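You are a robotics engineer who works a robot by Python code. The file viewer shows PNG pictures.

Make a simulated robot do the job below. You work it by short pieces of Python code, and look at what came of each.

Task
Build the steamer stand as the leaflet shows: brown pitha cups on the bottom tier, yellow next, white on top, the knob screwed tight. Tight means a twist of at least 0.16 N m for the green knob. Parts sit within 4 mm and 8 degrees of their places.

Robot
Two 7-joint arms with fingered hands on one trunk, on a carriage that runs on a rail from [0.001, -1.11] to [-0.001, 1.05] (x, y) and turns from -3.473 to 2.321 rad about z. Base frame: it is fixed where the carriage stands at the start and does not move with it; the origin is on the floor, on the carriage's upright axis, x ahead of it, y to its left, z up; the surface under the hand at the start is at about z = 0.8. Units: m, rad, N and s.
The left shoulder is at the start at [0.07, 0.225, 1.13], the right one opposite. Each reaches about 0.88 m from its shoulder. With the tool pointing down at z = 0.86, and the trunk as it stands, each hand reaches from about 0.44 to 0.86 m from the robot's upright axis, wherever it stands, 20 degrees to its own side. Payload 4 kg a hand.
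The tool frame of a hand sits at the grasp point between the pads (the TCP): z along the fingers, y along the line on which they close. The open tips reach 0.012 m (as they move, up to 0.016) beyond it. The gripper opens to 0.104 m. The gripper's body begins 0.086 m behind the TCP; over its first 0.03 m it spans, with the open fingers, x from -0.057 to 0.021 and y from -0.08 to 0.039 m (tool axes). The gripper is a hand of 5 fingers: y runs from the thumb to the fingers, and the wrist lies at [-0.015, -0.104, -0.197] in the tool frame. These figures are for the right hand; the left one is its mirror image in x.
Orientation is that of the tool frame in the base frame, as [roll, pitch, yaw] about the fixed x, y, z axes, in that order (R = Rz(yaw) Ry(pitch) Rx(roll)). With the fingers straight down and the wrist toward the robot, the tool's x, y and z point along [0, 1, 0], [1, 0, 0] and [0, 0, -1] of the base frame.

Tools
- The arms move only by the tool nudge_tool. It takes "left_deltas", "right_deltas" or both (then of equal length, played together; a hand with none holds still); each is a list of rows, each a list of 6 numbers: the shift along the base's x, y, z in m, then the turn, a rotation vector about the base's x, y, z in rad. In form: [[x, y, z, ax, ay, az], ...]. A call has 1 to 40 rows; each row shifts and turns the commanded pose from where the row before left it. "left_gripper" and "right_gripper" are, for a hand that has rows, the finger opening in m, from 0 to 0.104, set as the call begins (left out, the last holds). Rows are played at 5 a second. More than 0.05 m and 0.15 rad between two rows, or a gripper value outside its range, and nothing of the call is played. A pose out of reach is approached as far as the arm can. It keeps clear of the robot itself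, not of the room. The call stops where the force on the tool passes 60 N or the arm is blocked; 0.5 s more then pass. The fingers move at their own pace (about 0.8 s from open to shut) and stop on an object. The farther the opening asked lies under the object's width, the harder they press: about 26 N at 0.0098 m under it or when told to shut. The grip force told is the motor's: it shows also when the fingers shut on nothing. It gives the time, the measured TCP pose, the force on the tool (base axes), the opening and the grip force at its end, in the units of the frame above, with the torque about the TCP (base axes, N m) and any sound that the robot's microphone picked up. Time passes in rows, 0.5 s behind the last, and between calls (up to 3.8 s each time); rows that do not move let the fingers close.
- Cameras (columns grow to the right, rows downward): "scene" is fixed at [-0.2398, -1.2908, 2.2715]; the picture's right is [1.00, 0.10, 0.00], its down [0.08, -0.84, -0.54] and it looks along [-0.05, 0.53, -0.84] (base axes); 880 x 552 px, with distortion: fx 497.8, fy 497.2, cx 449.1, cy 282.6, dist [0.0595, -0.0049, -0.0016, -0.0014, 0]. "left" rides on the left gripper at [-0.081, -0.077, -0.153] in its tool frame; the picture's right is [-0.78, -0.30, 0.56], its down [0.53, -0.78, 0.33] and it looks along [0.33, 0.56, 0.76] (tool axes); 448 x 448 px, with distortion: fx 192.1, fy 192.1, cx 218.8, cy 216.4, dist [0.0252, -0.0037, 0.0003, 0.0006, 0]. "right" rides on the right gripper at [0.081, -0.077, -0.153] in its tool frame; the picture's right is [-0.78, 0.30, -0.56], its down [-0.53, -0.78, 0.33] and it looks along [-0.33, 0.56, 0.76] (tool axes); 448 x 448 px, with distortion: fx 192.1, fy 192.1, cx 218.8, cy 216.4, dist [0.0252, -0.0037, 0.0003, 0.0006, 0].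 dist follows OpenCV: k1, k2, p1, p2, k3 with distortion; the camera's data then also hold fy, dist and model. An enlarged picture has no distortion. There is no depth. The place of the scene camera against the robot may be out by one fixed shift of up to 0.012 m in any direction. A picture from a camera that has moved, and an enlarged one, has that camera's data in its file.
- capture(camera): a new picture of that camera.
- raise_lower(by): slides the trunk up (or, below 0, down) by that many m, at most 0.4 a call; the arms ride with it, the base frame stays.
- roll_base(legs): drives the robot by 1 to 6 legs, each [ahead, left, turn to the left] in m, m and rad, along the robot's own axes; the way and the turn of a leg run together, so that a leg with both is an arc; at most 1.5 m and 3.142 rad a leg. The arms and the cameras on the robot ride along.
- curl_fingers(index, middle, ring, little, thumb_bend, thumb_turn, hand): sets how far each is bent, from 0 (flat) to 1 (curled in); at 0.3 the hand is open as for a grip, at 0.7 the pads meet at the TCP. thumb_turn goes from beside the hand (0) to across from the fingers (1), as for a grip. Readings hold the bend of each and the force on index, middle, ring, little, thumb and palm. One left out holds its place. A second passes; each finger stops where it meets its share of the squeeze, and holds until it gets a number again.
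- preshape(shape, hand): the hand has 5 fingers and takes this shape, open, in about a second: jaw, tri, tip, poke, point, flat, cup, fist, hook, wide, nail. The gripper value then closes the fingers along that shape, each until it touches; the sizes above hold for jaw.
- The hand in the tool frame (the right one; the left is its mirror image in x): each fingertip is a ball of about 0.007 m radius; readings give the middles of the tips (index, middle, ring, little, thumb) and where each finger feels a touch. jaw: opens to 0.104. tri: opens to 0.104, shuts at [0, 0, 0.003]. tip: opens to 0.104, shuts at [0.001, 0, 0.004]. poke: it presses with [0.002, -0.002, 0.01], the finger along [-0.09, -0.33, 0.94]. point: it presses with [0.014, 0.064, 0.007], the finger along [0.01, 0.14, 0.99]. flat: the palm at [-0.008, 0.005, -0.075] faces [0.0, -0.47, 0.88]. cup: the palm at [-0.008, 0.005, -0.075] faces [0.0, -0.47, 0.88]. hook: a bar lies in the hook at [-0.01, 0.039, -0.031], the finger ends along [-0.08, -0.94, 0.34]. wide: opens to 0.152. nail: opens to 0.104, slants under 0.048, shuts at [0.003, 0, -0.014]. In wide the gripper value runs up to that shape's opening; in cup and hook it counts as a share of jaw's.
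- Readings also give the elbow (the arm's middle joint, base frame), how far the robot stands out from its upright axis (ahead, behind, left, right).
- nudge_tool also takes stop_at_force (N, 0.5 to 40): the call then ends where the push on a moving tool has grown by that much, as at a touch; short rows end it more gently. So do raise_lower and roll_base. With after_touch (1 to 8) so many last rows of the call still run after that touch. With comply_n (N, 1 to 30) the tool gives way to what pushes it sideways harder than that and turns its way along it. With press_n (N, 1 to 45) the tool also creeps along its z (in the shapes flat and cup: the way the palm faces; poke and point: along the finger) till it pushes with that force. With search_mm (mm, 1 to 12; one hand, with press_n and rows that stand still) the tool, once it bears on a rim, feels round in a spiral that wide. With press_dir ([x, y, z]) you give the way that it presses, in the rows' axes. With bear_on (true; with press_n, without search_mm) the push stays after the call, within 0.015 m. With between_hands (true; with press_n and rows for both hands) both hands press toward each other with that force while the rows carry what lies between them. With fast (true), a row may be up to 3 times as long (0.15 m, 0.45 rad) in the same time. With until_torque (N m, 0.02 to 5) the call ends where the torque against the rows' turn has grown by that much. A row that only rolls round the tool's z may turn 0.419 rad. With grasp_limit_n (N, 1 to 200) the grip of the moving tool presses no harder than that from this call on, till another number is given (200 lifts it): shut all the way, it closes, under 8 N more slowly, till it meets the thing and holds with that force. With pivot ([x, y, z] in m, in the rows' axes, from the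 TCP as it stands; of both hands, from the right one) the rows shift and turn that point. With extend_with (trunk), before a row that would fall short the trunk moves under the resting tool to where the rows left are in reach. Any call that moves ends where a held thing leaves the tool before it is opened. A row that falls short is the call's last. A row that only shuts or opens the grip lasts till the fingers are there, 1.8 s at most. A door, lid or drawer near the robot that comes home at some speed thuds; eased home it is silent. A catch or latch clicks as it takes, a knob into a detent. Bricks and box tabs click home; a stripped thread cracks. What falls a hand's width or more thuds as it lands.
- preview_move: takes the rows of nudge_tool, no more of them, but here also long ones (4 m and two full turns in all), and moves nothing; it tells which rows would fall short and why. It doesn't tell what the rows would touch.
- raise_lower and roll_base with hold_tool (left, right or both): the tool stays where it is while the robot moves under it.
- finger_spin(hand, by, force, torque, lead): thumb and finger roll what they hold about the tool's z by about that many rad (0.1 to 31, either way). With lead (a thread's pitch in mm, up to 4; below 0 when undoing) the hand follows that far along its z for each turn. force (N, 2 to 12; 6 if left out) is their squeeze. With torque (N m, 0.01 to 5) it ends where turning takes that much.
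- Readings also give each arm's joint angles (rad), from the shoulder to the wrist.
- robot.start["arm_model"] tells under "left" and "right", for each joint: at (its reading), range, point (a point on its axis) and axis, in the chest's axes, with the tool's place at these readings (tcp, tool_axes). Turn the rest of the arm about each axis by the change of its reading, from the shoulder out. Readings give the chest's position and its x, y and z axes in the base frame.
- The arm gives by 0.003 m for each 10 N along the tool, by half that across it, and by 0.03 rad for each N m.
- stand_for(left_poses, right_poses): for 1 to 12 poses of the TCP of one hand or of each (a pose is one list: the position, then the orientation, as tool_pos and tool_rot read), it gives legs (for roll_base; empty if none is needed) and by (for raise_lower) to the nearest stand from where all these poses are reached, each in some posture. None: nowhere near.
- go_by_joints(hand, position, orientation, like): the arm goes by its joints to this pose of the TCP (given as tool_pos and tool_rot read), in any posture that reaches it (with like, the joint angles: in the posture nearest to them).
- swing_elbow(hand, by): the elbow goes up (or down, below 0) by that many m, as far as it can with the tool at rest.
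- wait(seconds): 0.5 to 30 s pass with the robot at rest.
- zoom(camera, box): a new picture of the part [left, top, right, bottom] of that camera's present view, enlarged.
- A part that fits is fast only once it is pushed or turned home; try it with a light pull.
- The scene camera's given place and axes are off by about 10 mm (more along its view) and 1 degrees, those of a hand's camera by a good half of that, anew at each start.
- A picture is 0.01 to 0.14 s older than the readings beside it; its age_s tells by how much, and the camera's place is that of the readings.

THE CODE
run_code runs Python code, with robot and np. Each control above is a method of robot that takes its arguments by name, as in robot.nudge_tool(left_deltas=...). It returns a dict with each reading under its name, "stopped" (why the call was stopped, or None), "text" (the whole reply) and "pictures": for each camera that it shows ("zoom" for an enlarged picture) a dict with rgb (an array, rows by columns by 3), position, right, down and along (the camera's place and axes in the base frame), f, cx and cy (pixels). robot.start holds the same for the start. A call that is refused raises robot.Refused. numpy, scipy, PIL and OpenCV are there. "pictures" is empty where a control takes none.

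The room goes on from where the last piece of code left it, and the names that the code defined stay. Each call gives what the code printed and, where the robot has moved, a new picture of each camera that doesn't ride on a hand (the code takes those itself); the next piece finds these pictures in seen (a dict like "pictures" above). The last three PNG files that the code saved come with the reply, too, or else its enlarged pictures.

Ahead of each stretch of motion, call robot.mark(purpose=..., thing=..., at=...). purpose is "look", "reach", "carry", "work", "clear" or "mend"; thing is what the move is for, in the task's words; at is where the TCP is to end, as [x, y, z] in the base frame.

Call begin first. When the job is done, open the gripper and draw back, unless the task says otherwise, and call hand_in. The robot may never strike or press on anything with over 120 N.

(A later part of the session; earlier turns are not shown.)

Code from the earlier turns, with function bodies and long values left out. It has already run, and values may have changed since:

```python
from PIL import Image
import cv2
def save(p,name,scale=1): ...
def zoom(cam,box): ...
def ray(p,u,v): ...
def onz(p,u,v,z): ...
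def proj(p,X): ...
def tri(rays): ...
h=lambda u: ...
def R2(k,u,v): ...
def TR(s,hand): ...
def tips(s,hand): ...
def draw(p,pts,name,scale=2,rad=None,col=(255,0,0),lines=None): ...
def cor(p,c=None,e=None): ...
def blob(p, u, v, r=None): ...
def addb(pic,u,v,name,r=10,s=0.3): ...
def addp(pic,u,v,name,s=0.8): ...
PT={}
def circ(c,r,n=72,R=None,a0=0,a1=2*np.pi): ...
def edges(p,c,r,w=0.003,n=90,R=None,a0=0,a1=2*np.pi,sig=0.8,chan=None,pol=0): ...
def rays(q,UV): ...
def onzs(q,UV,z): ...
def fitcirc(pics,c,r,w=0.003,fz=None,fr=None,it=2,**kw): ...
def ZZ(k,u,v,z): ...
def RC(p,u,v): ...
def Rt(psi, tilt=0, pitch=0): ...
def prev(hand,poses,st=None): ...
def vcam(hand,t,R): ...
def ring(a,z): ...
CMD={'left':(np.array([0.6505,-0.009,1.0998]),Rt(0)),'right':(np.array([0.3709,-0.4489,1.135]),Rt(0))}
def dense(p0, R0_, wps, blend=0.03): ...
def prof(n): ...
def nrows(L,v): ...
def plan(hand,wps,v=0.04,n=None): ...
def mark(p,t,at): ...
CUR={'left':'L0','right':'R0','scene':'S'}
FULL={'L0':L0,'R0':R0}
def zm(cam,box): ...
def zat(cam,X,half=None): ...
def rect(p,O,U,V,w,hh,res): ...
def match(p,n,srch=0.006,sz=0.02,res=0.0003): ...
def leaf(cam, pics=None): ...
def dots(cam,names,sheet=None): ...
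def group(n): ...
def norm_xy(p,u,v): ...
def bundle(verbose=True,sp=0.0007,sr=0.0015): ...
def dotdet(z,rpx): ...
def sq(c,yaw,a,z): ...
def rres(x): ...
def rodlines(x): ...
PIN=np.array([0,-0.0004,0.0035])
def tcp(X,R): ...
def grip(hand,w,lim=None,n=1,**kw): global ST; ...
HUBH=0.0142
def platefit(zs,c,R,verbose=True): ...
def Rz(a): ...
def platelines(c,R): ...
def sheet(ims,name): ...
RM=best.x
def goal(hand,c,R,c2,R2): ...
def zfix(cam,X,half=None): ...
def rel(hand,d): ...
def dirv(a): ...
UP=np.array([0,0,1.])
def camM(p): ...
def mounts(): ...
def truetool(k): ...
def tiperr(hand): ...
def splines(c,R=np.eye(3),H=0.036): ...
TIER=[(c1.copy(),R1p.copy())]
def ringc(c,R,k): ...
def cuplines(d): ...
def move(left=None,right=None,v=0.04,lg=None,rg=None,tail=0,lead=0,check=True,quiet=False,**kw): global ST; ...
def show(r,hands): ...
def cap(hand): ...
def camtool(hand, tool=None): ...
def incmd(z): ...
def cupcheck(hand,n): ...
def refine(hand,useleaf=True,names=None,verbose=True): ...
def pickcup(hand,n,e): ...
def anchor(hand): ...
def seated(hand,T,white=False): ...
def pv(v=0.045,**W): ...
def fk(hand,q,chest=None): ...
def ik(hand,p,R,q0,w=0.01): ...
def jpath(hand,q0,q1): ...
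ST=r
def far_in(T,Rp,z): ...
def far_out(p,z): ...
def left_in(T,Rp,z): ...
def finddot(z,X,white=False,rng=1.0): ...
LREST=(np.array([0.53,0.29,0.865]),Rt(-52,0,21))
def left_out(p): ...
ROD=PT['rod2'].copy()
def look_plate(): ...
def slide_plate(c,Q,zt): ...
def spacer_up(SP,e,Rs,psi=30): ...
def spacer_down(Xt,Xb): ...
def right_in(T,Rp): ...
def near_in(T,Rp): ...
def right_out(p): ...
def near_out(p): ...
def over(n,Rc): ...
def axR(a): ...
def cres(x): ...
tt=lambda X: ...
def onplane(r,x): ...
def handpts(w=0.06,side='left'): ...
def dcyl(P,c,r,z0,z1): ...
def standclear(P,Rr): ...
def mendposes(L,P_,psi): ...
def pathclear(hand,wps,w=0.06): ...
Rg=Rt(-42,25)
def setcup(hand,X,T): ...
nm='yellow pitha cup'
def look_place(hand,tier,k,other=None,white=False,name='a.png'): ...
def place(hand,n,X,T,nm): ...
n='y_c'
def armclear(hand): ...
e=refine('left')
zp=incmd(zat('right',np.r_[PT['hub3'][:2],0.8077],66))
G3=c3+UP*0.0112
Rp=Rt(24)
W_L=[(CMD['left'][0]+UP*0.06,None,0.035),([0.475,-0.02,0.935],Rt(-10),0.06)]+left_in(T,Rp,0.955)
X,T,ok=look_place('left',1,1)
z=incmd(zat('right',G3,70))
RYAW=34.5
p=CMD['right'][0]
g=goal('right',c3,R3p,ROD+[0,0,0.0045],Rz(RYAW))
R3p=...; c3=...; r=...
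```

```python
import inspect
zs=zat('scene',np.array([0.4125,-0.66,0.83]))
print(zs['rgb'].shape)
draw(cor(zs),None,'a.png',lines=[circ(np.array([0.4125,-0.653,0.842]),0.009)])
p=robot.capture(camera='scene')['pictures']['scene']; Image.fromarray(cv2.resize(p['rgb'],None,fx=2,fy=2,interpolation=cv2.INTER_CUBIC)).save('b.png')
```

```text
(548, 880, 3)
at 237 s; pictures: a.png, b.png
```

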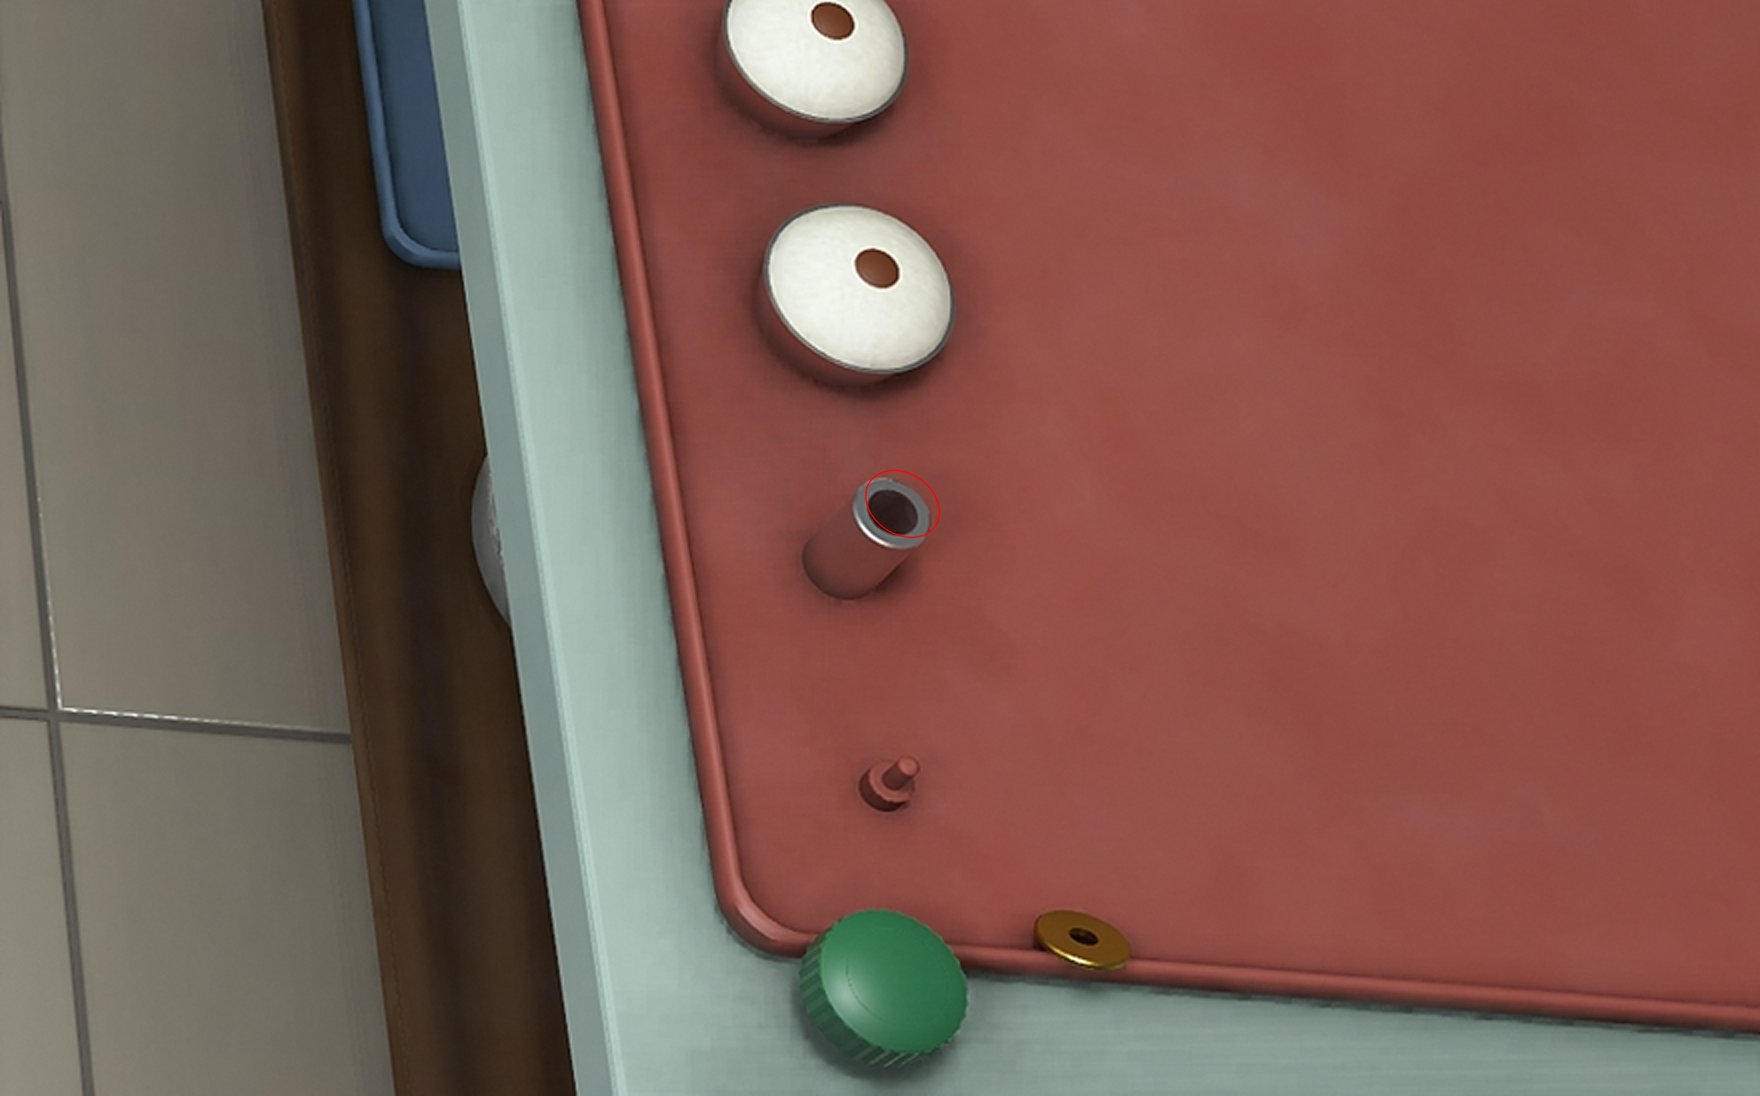

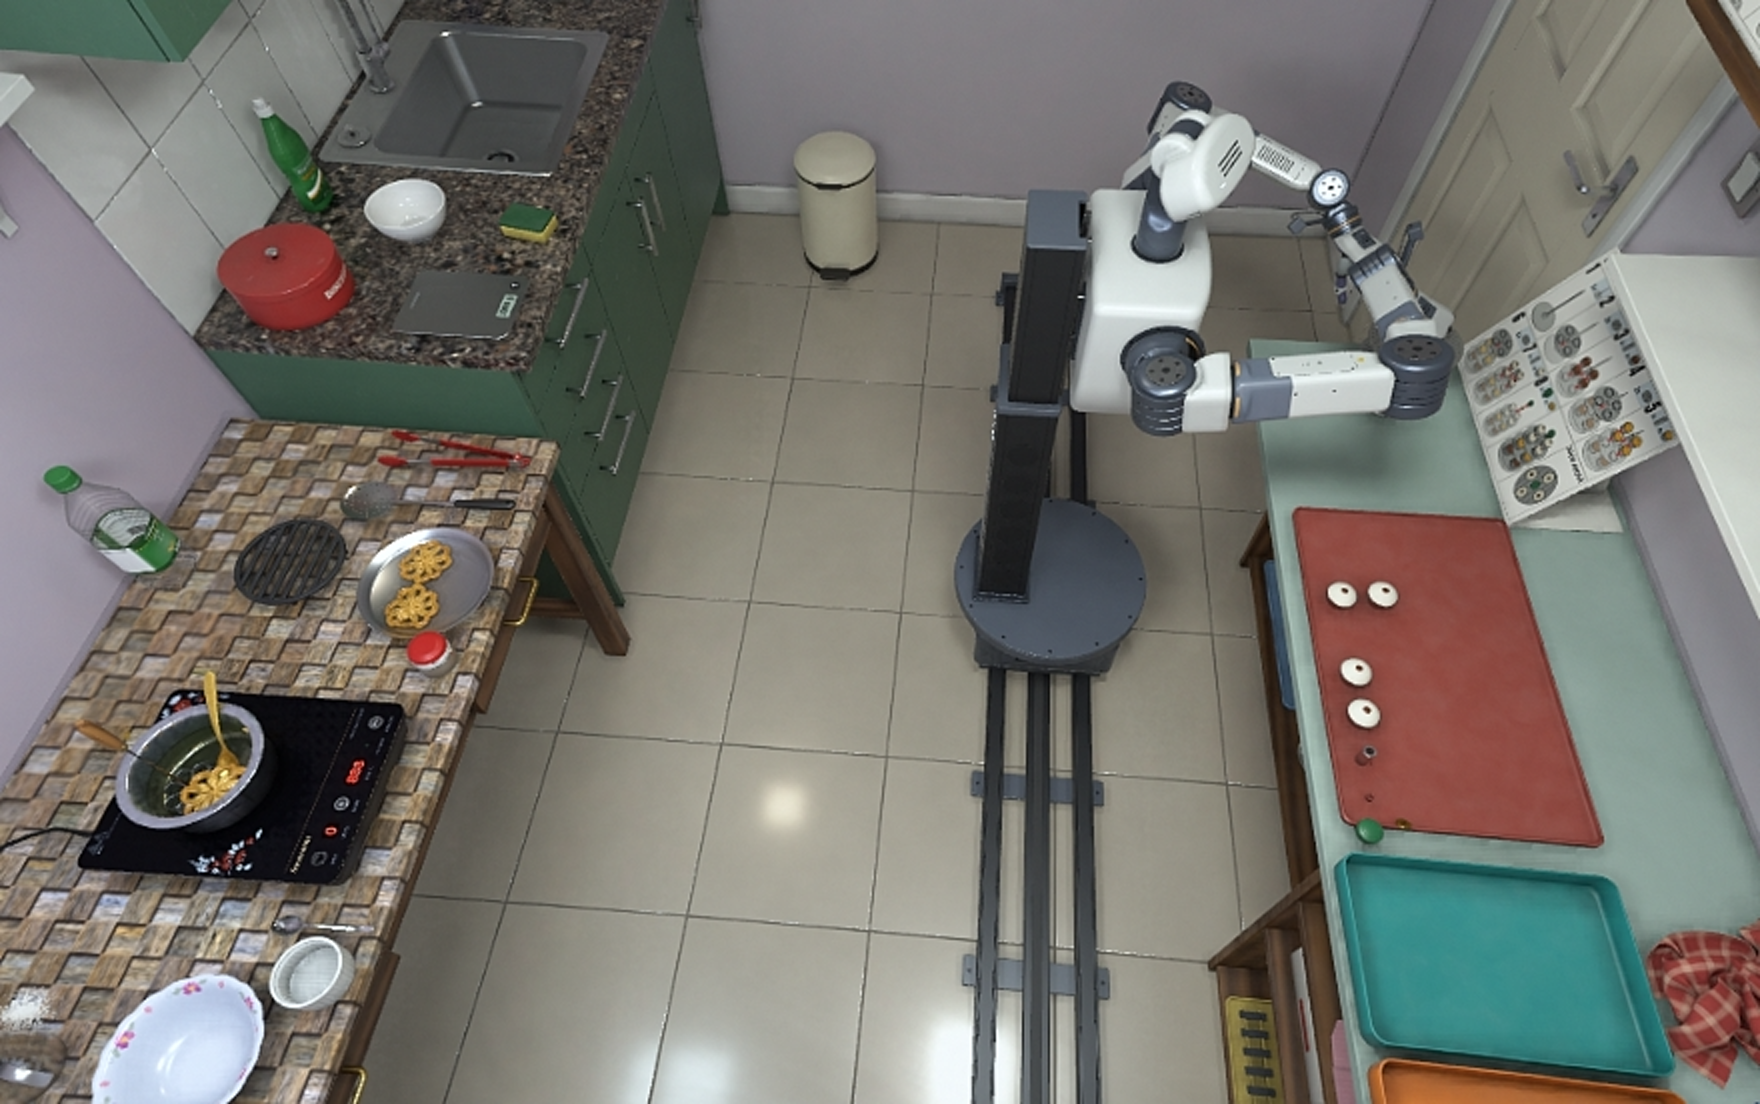

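```python
TIER.append((np.array([0.583,0.128,0.9275]),Rz(33.7)))
o,d=RC(zs,893,512); c0=o+d*(0.842-o[2])/d[2]; print(c0)
c,rr,ee=fitcirc([zs],c0,0.0061,0.0016,fz=0.842,fr=0.0061,it=3); print(c,ee)
SP3=c.copy()
zz=zat('scene',c,25)
draw(cor(zz),None,'a.png',lines=splines(c))
Rs=Rt(-20,28); p=CMD['right'][0]
wps=[(p+UP*0.03+dirv(-120)*0.012,None,0.02),(p+UP*0.055+dirv(-110)*0.11,Rt(-25,27),0.06),([0.42,-0.55,0.93],Rs,0.1),(tcp(SP3+UP*0.02,Rs),Rs)]
print(pv(right=wps)); pathclear('right',wps,0.031)
print(ST['right_joint angles'])
```

```text
[ 0.4098 -0.6556  0.842 ]
[ 0.4096 -0.6555  0.842 ] 8.221581752359359e-05
(22, ['every row is in reach'])
right path: stand 3.2 mm at 0, lowest 0.8541
[1.751, 0.042, -1.824, 1.618, 0.934, -1.36, 2.375]
at 237 s; pictures: scene, a.png
```

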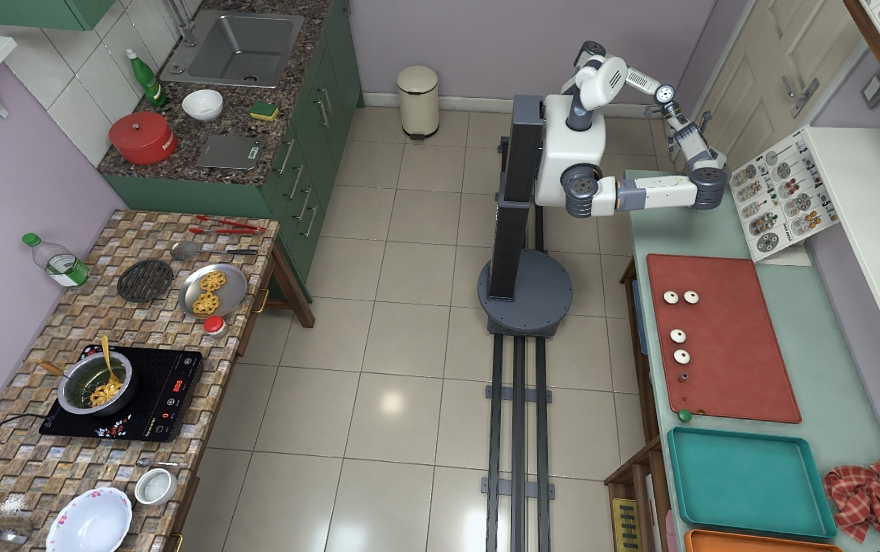

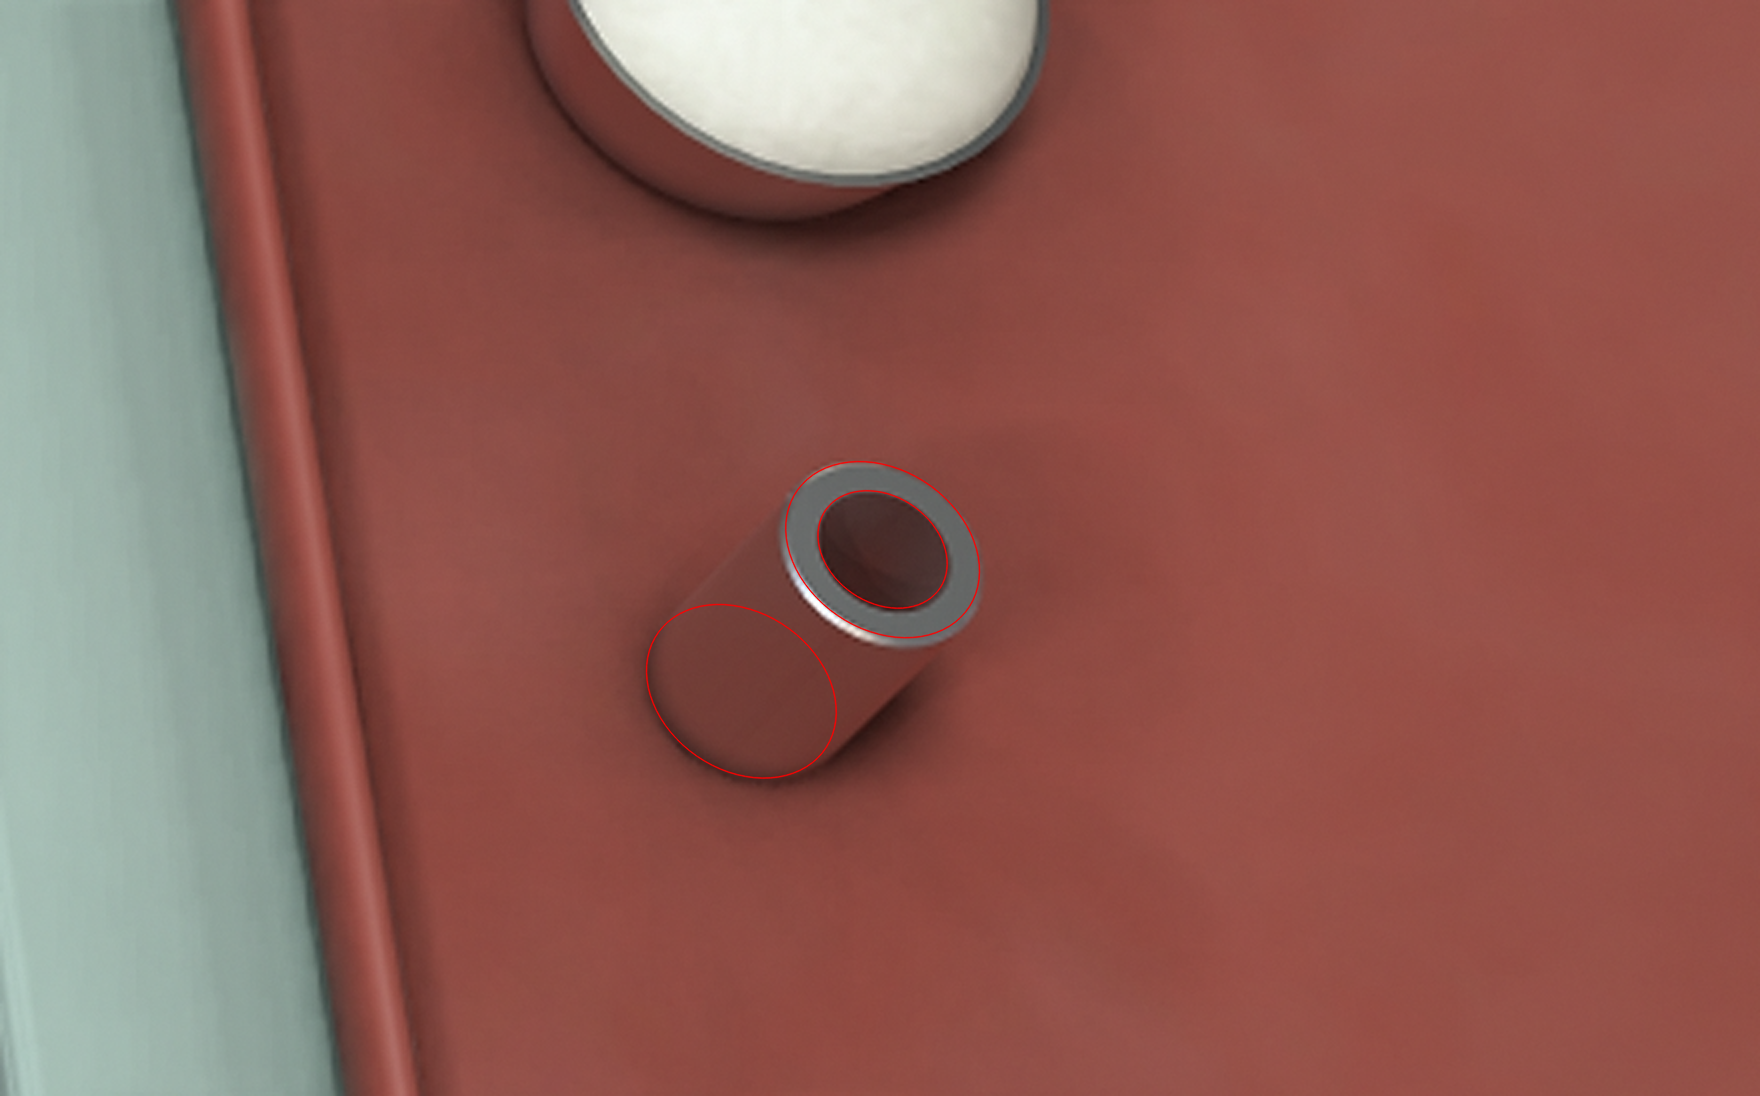

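```python
mark('clear','top plate',wps[1][0])
grip('right',0.031)
mark('reach','spacer',tcp(SP3-UP*0.010,Rs))
r=move(right=wps,v=0.045)
cap('right'); e=refine('right')
zr=zat('right',SP3)
c,rr,ee=fitcirc([zr],SP3,0.0061,0.0016,fz=0.842,fr=0.0061,it=3); print(c,ee,(c-SP3)*1000)
cap('left'); refine('left'); zl=zat('left',TIER[2][0],80)
pr=FULL[CUR['right']]
sheet([draw(cor(zr),None,None,lines=splines(SP3)),draw(cor(pr),None,None),draw(cor(zl),None,None,lines=rodlines(RM)),draw(cor(FULL[CUR['left']]),None,None)],'a.png')
```

```text
right [0.58   0.1246 0.9404] err [ 0.2 -1.  -1. ] F [0.4, -0.6, 0.6] T [0.02, 0.01, -0.01] open 0.031 grip 0.1 [0.1, 0.0, 0.1, 0.1, 0.8, 0.1] elbow [0.4031, -0.2218, 1.186]
[-0.0008, 0.0211, 0.0037] [0.001, -0.0245, 0.0019]
right [ 0.4086 -0.6576  0.8635] err [-0.9 -0.4 -1.6] F [0.0, 0.6, 0.2] T [0.02, 0.01, 0.03] open 0.0324 grip 0.0 [0.0, 0.0, 0.1, 0.0, 0.1, 0.0] elbow [-0.0002, -0.5564, 1.0792]
R35 2 ['w_c', 'w_d'] true-cmd [-0.8 -1.2 -0.4] [-0.004 -0.001  0.004]
[ 0.4098 -0.6553  0.842 ] 1.366526838666093e-05 [0.2012 0.1839 0.    ]
L30 11 [] true-cmd [-2.5  0.2  1.1] [0.001 0.002 0.002]
at 243 s; pictures: scene, a.png
```

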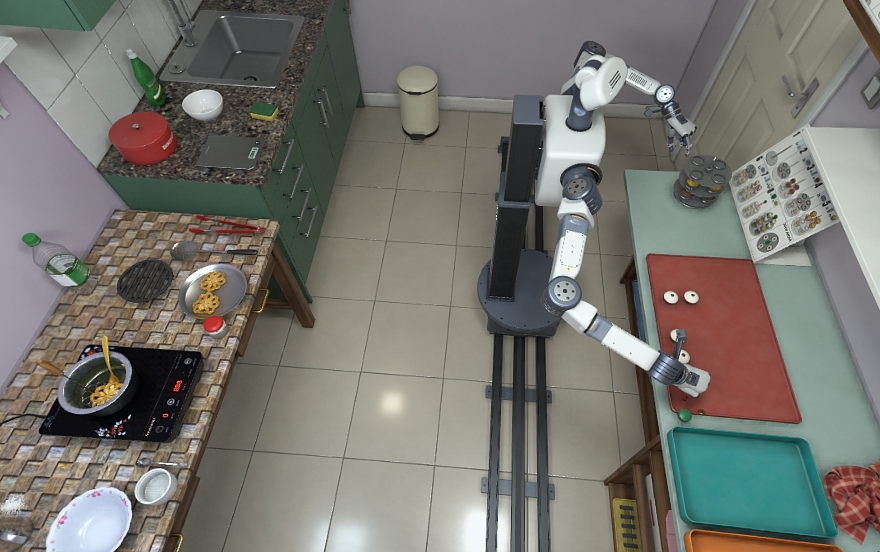

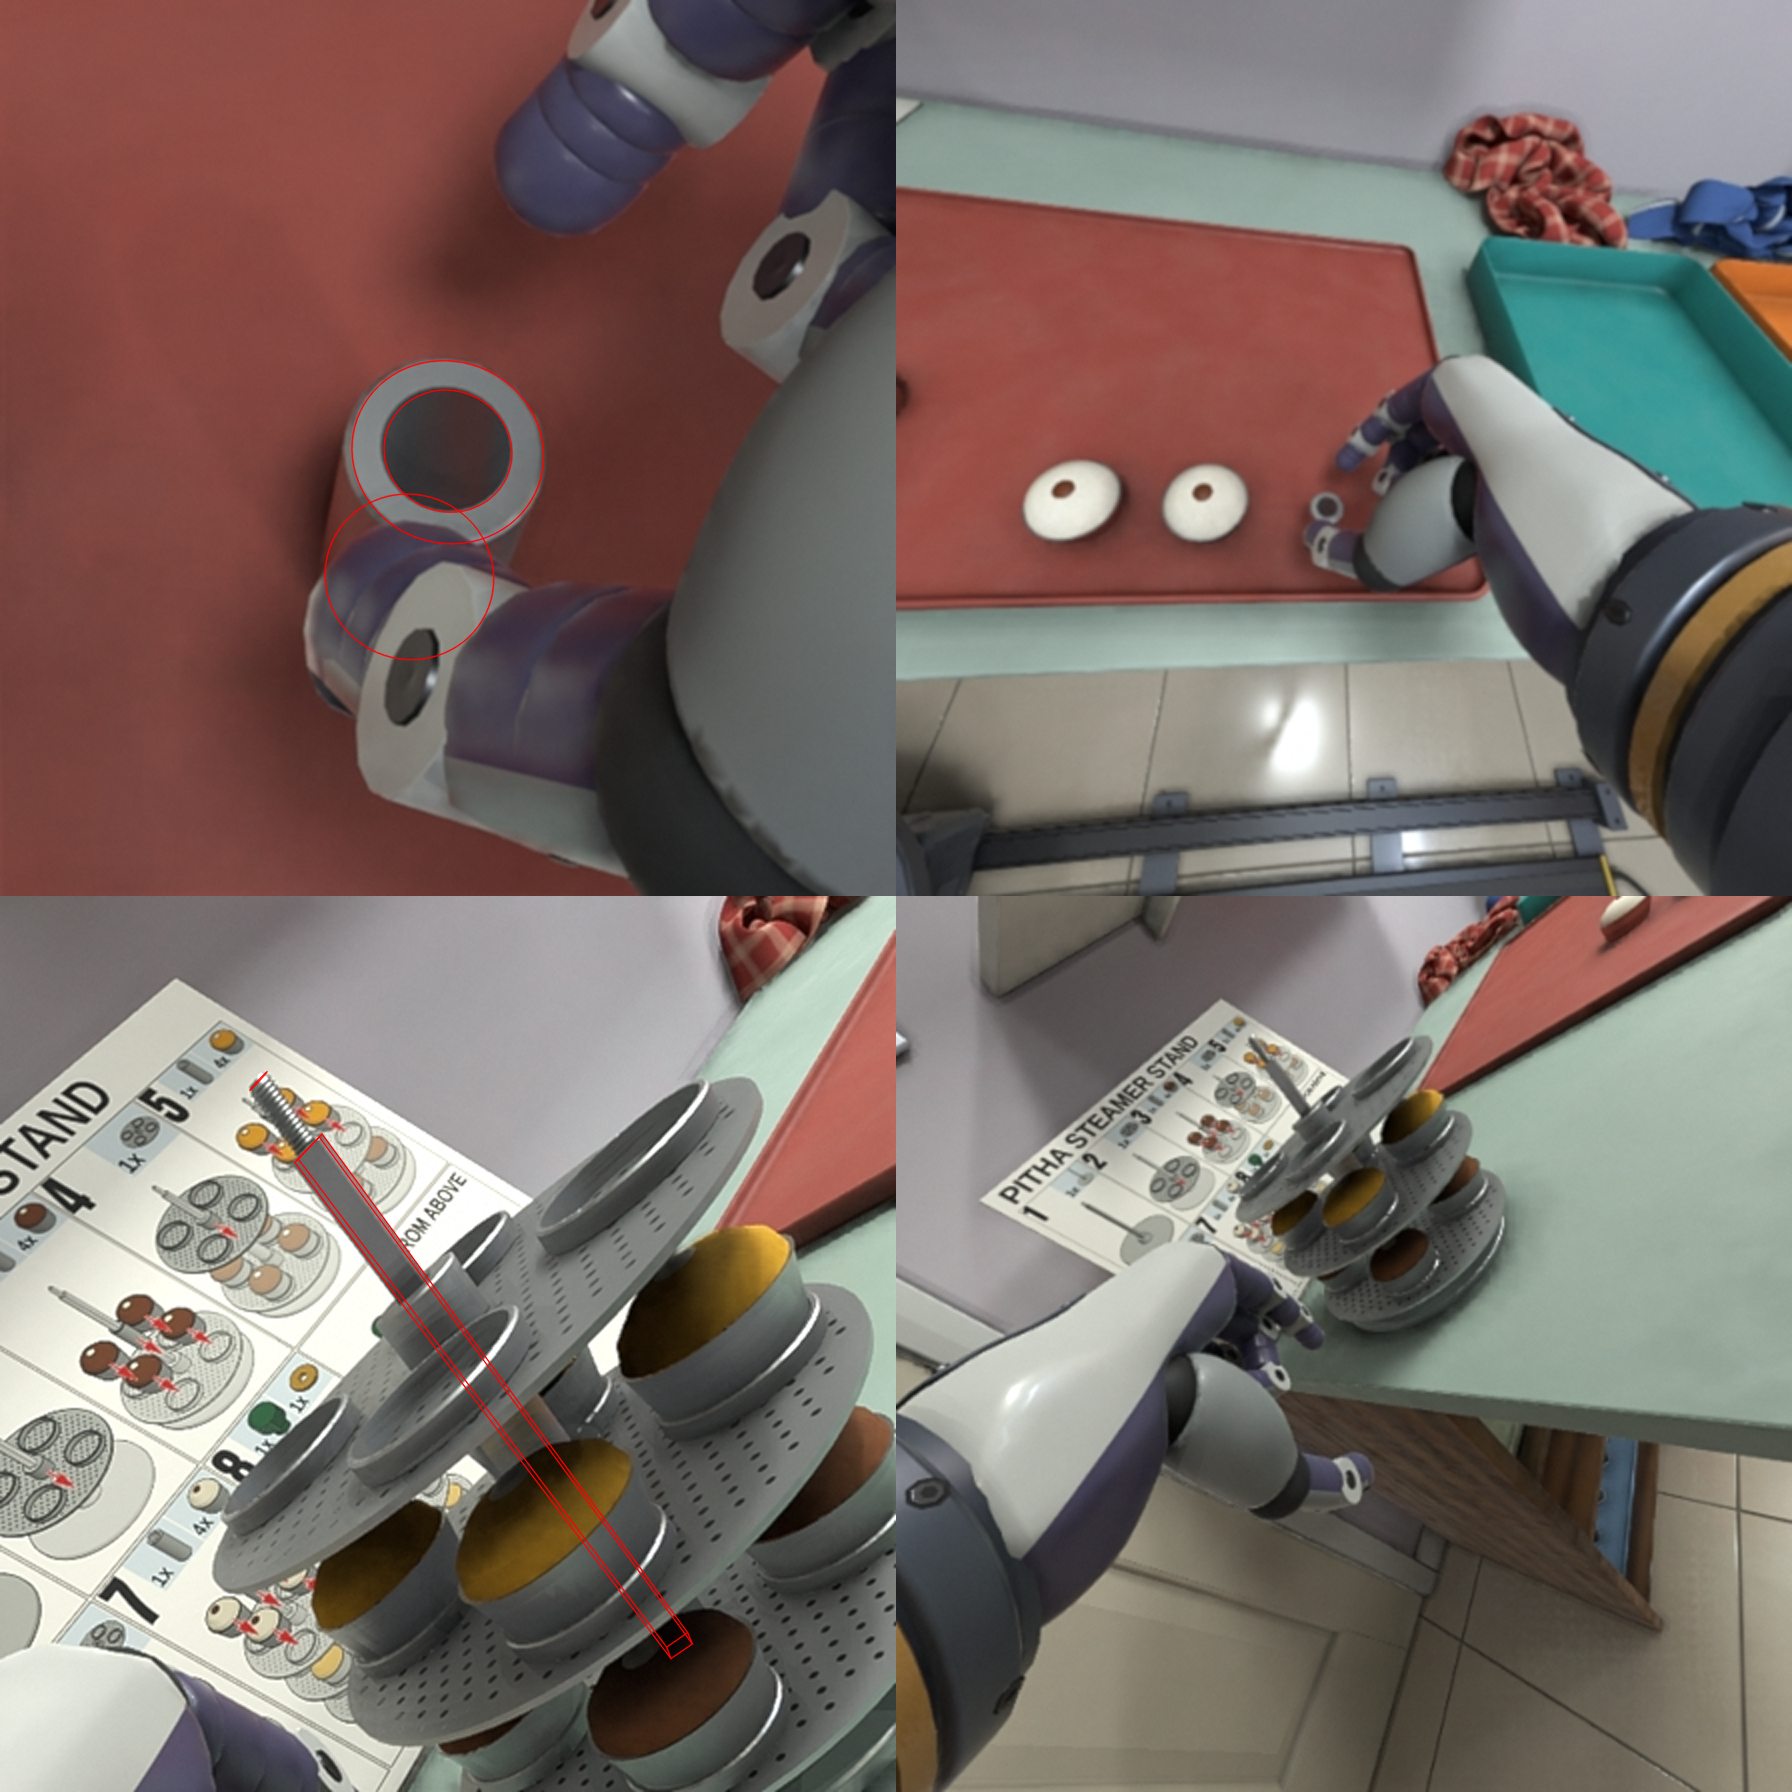

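```python
zl,zr,zs,ctop=spacer_up(c-UP*0.010,e,Rs)
```

```text
right [ 0.41   -0.6566  0.8338] err [-0.5 -0.7 -1.6] F [0.1, -0.4, -0.9] T [0.0, 0.0, -0.01] open 0.0324 grip 0.1 [0.0, 0.0, 0.0, 0.1, 0.1, 0.1] elbow [0.0123, -0.5576, 1.0759]
right [ 0.4101 -0.6567  0.8337] err [-0.4 -0.8 -1.7] F [-0.2, 0.3, -0.1] T [-0.02, -0.03, 0.01] open 0.0139 grip 10.3 [9.3, 0.0, 0.0, 0.0, 9.3, 0.0] elbow [0.0123, -0.5576, 1.0759]
[0.0013, 0.0125, 0.004] [-0.001, -0.0167, 0.0026]
right [0.5849 0.1256 1.0263] err [-0.  -0.5 -2.1] F [-0.6, -0.1, -0.4] T [0.01, 0.02, 0.0] open 0.0119 grip 10.5 [9.0, 0.0, 0.0, 0.0, 9.1, 0.1] elbow [0.3926, -0.299, 1.2075]
R36 2 [] true-cmd [ 0.1  0.1 -1.8] [0.001 0.002 0.003]
L31 12 [] true-cmd [-2.4  0.1  1.2] [0.    0.002 0.001]
top-rod [ 2.   0.5 42.2] 4.754080892826508e-05
at 251 s; pictures: scene, a.png
```

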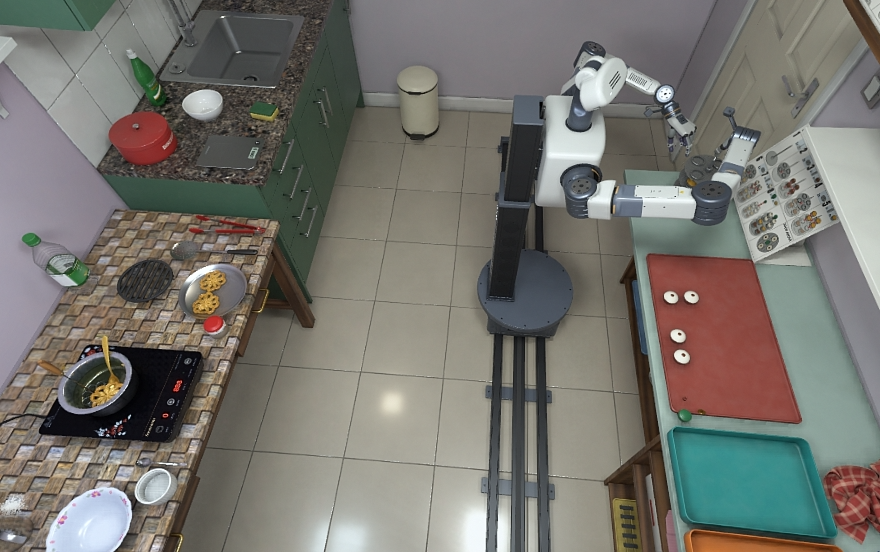

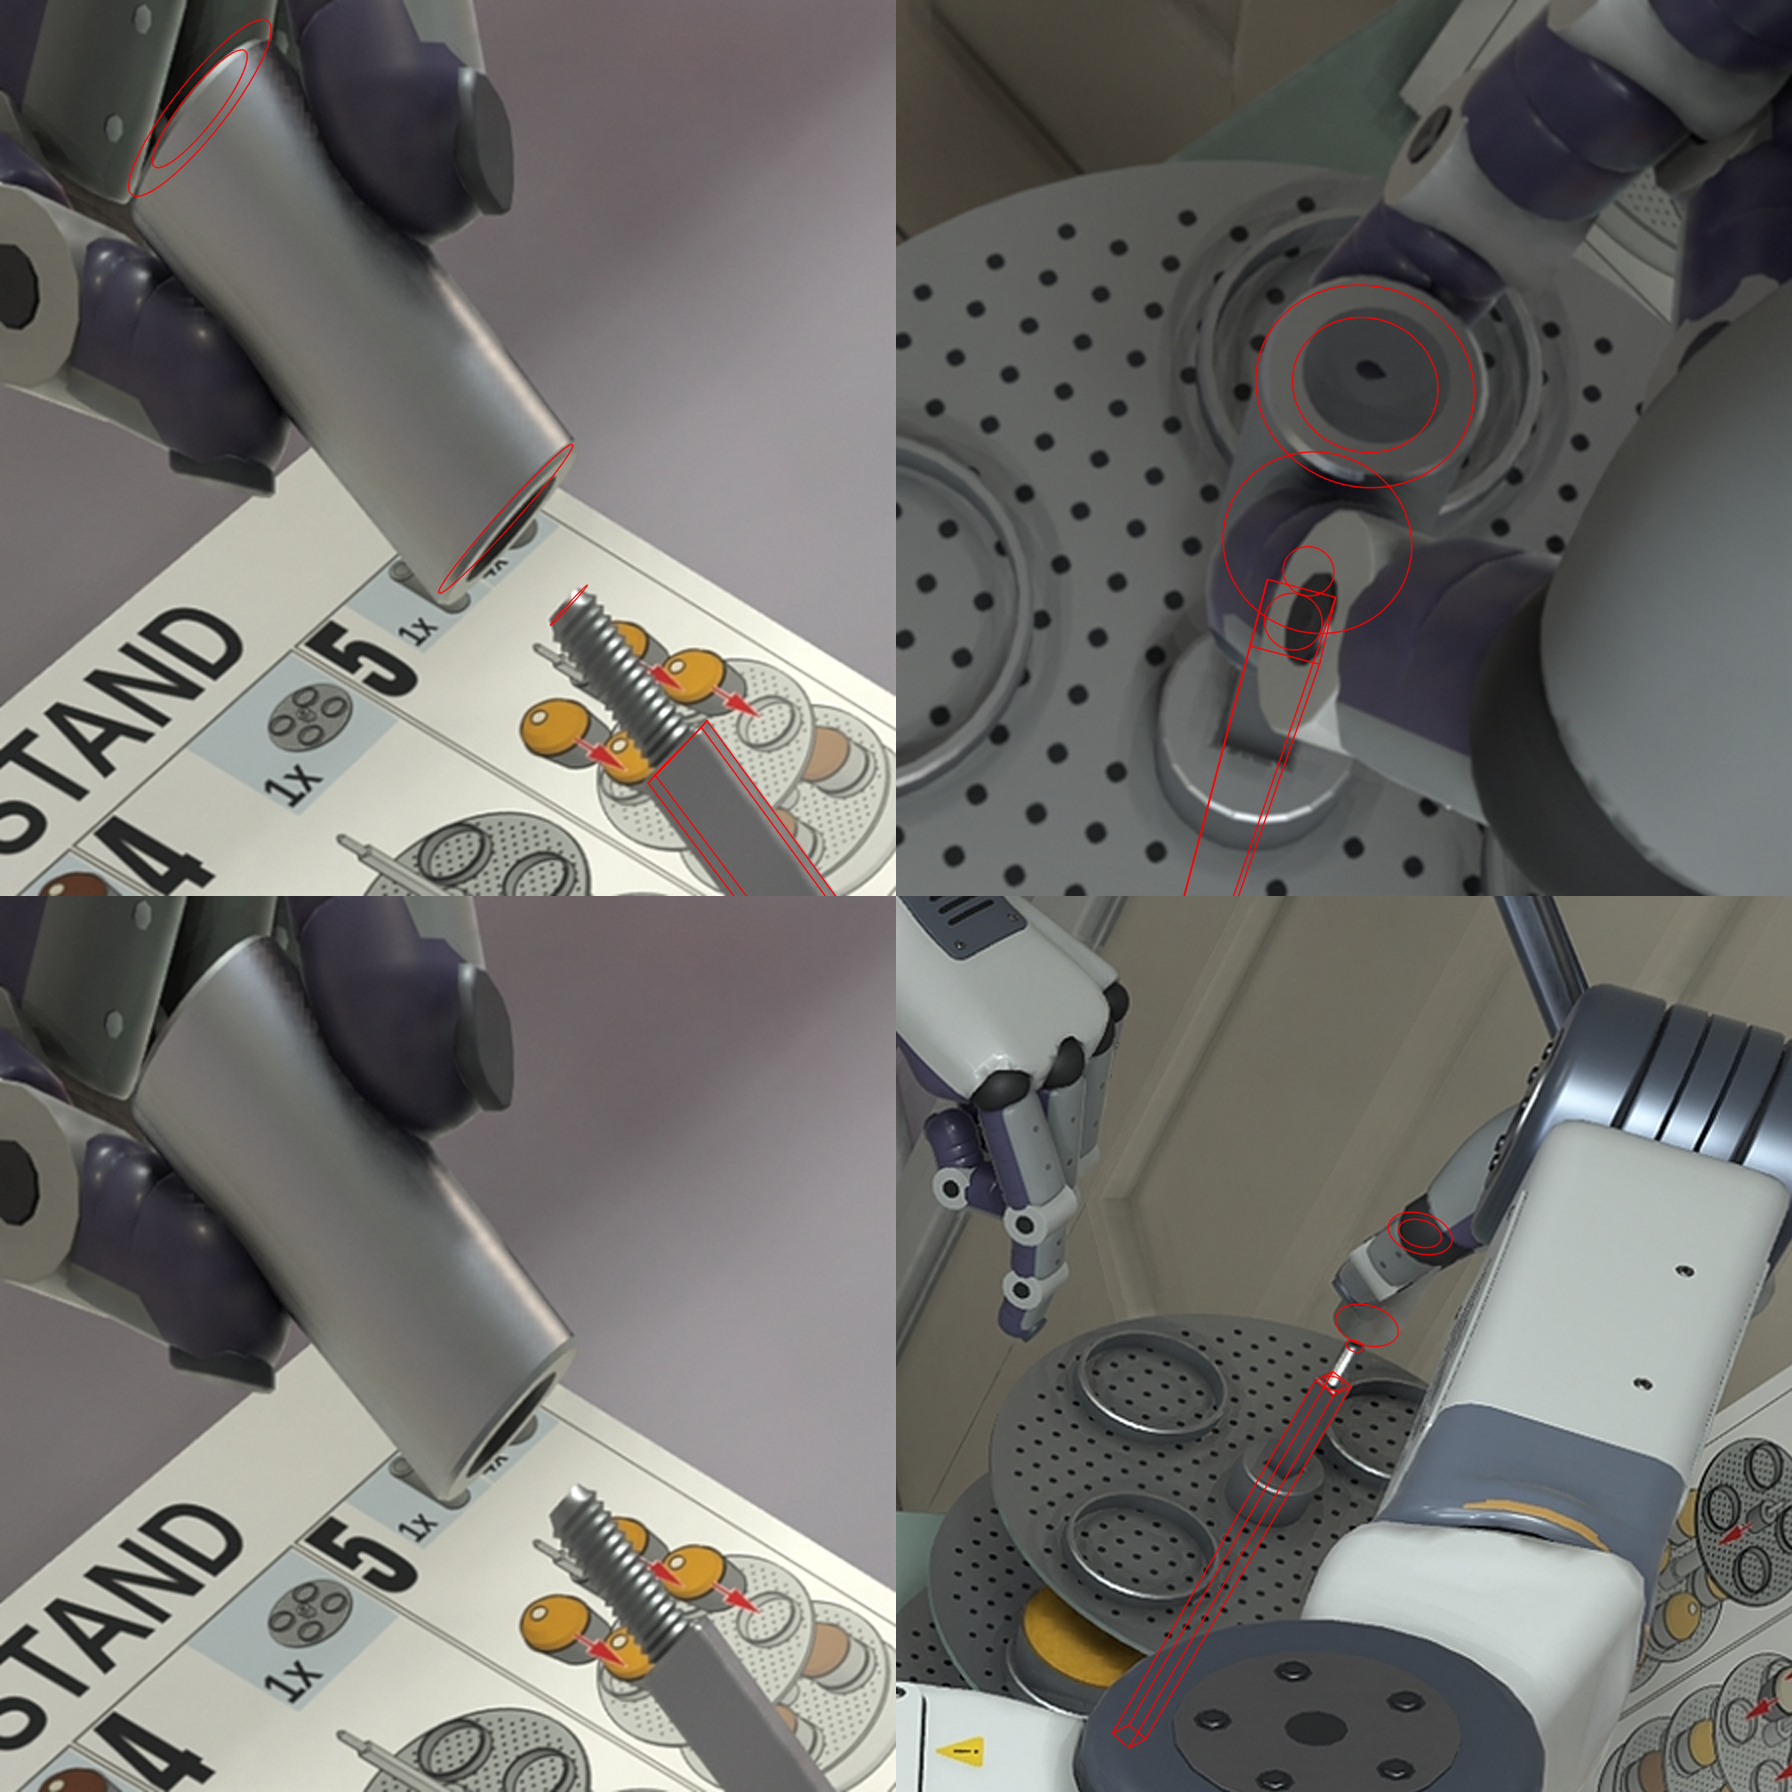

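```python
zs2=zat('scene',ROD+UP*0.012,22)
Xt,er=tri([RC(zl,199,122),RC(zr,480,376)]); print((Xt-ROD)*1000,er)
o,d=RC(zl,512,526); 
# bottom assuming no lean along the left ray
Xb0=o+d*((Xt-UP*0.036-o)@d); print((Xb0-ROD)*1000)
im=draw(cor(zs2),None,None,lines=[circ(Xb0,0.0093)]+rodlines(RM)); im2=draw(cor(zs2),None,None)
g=lambda a:np.clip((a/255.)**0.7*300,0,255).astype(np.uint8)
Image.fromarray(np.hstack([g(im[100:996,430:1326]),g(im2[100:996,430:1326])])).save('a.png')
```

```text
[ 1.1693 -0.1036 43.7005] [np.float64(0.0001351340679925388), np.float64(0.000135134067992482)]
[ 0.4814 -0.7775  7.2923]
at 251 s; pictures: a.png
```

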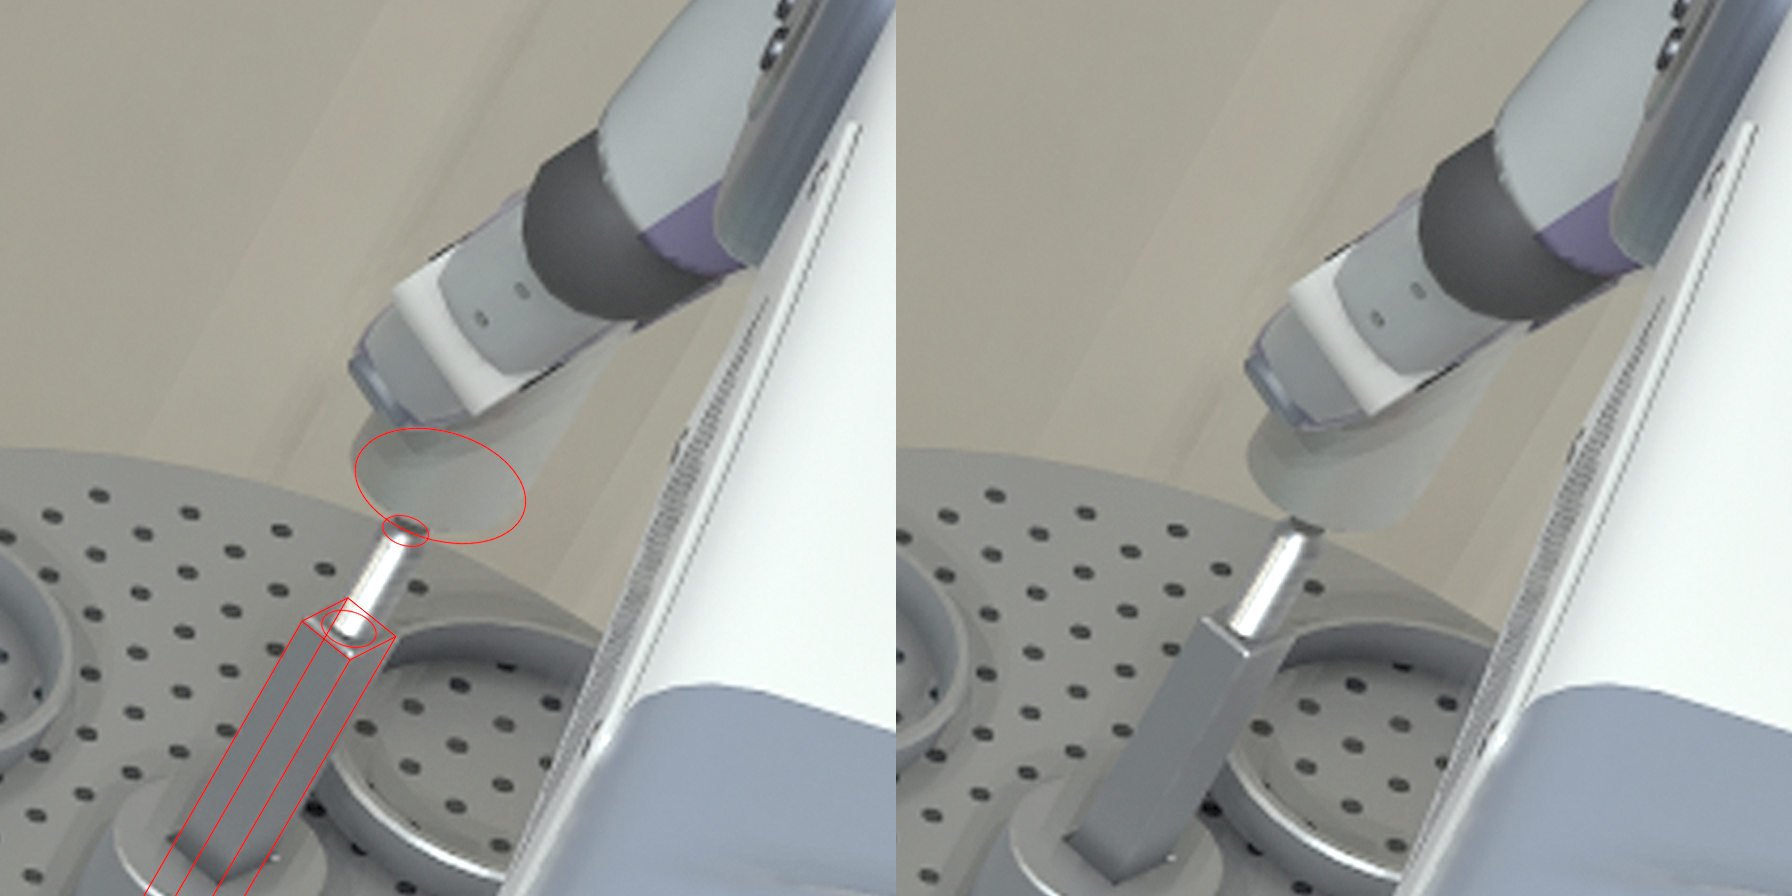

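```python
Xb,er=tri([RC(zl,512,526),RC(zs2,436+430,478+100)]); print((Xb-ROD)*1000,er)
mark('carry','spacer',tcp([ROD[0],ROD[1],TIER[-1][0][2]+HUBH+0.026],CMD['right'][1]))
r,im=spacer_down(Xt,Xb); Image.fromarray(im).save('a.png')
```

```text
[-0.0079 -0.0391  7.4105] [np.float64(0.00022817466111715114), np.float64(0.00022817466111699642)]
[-0.0004  0.0001  0.    ]
right [0.5848 0.1267 0.97  ] err [ 0.3  0.6 -0.9] F [0.2, 0.8, 0.3] T [0.01, 0.0, 0.01] open 0.0131 grip 10.5 [9.9, 0.0, 0.1, 0.0, 9.7, 0.0] elbow [0.4, -0.2982, 1.1861]
at 254 s; pictures: scene, a.png
```

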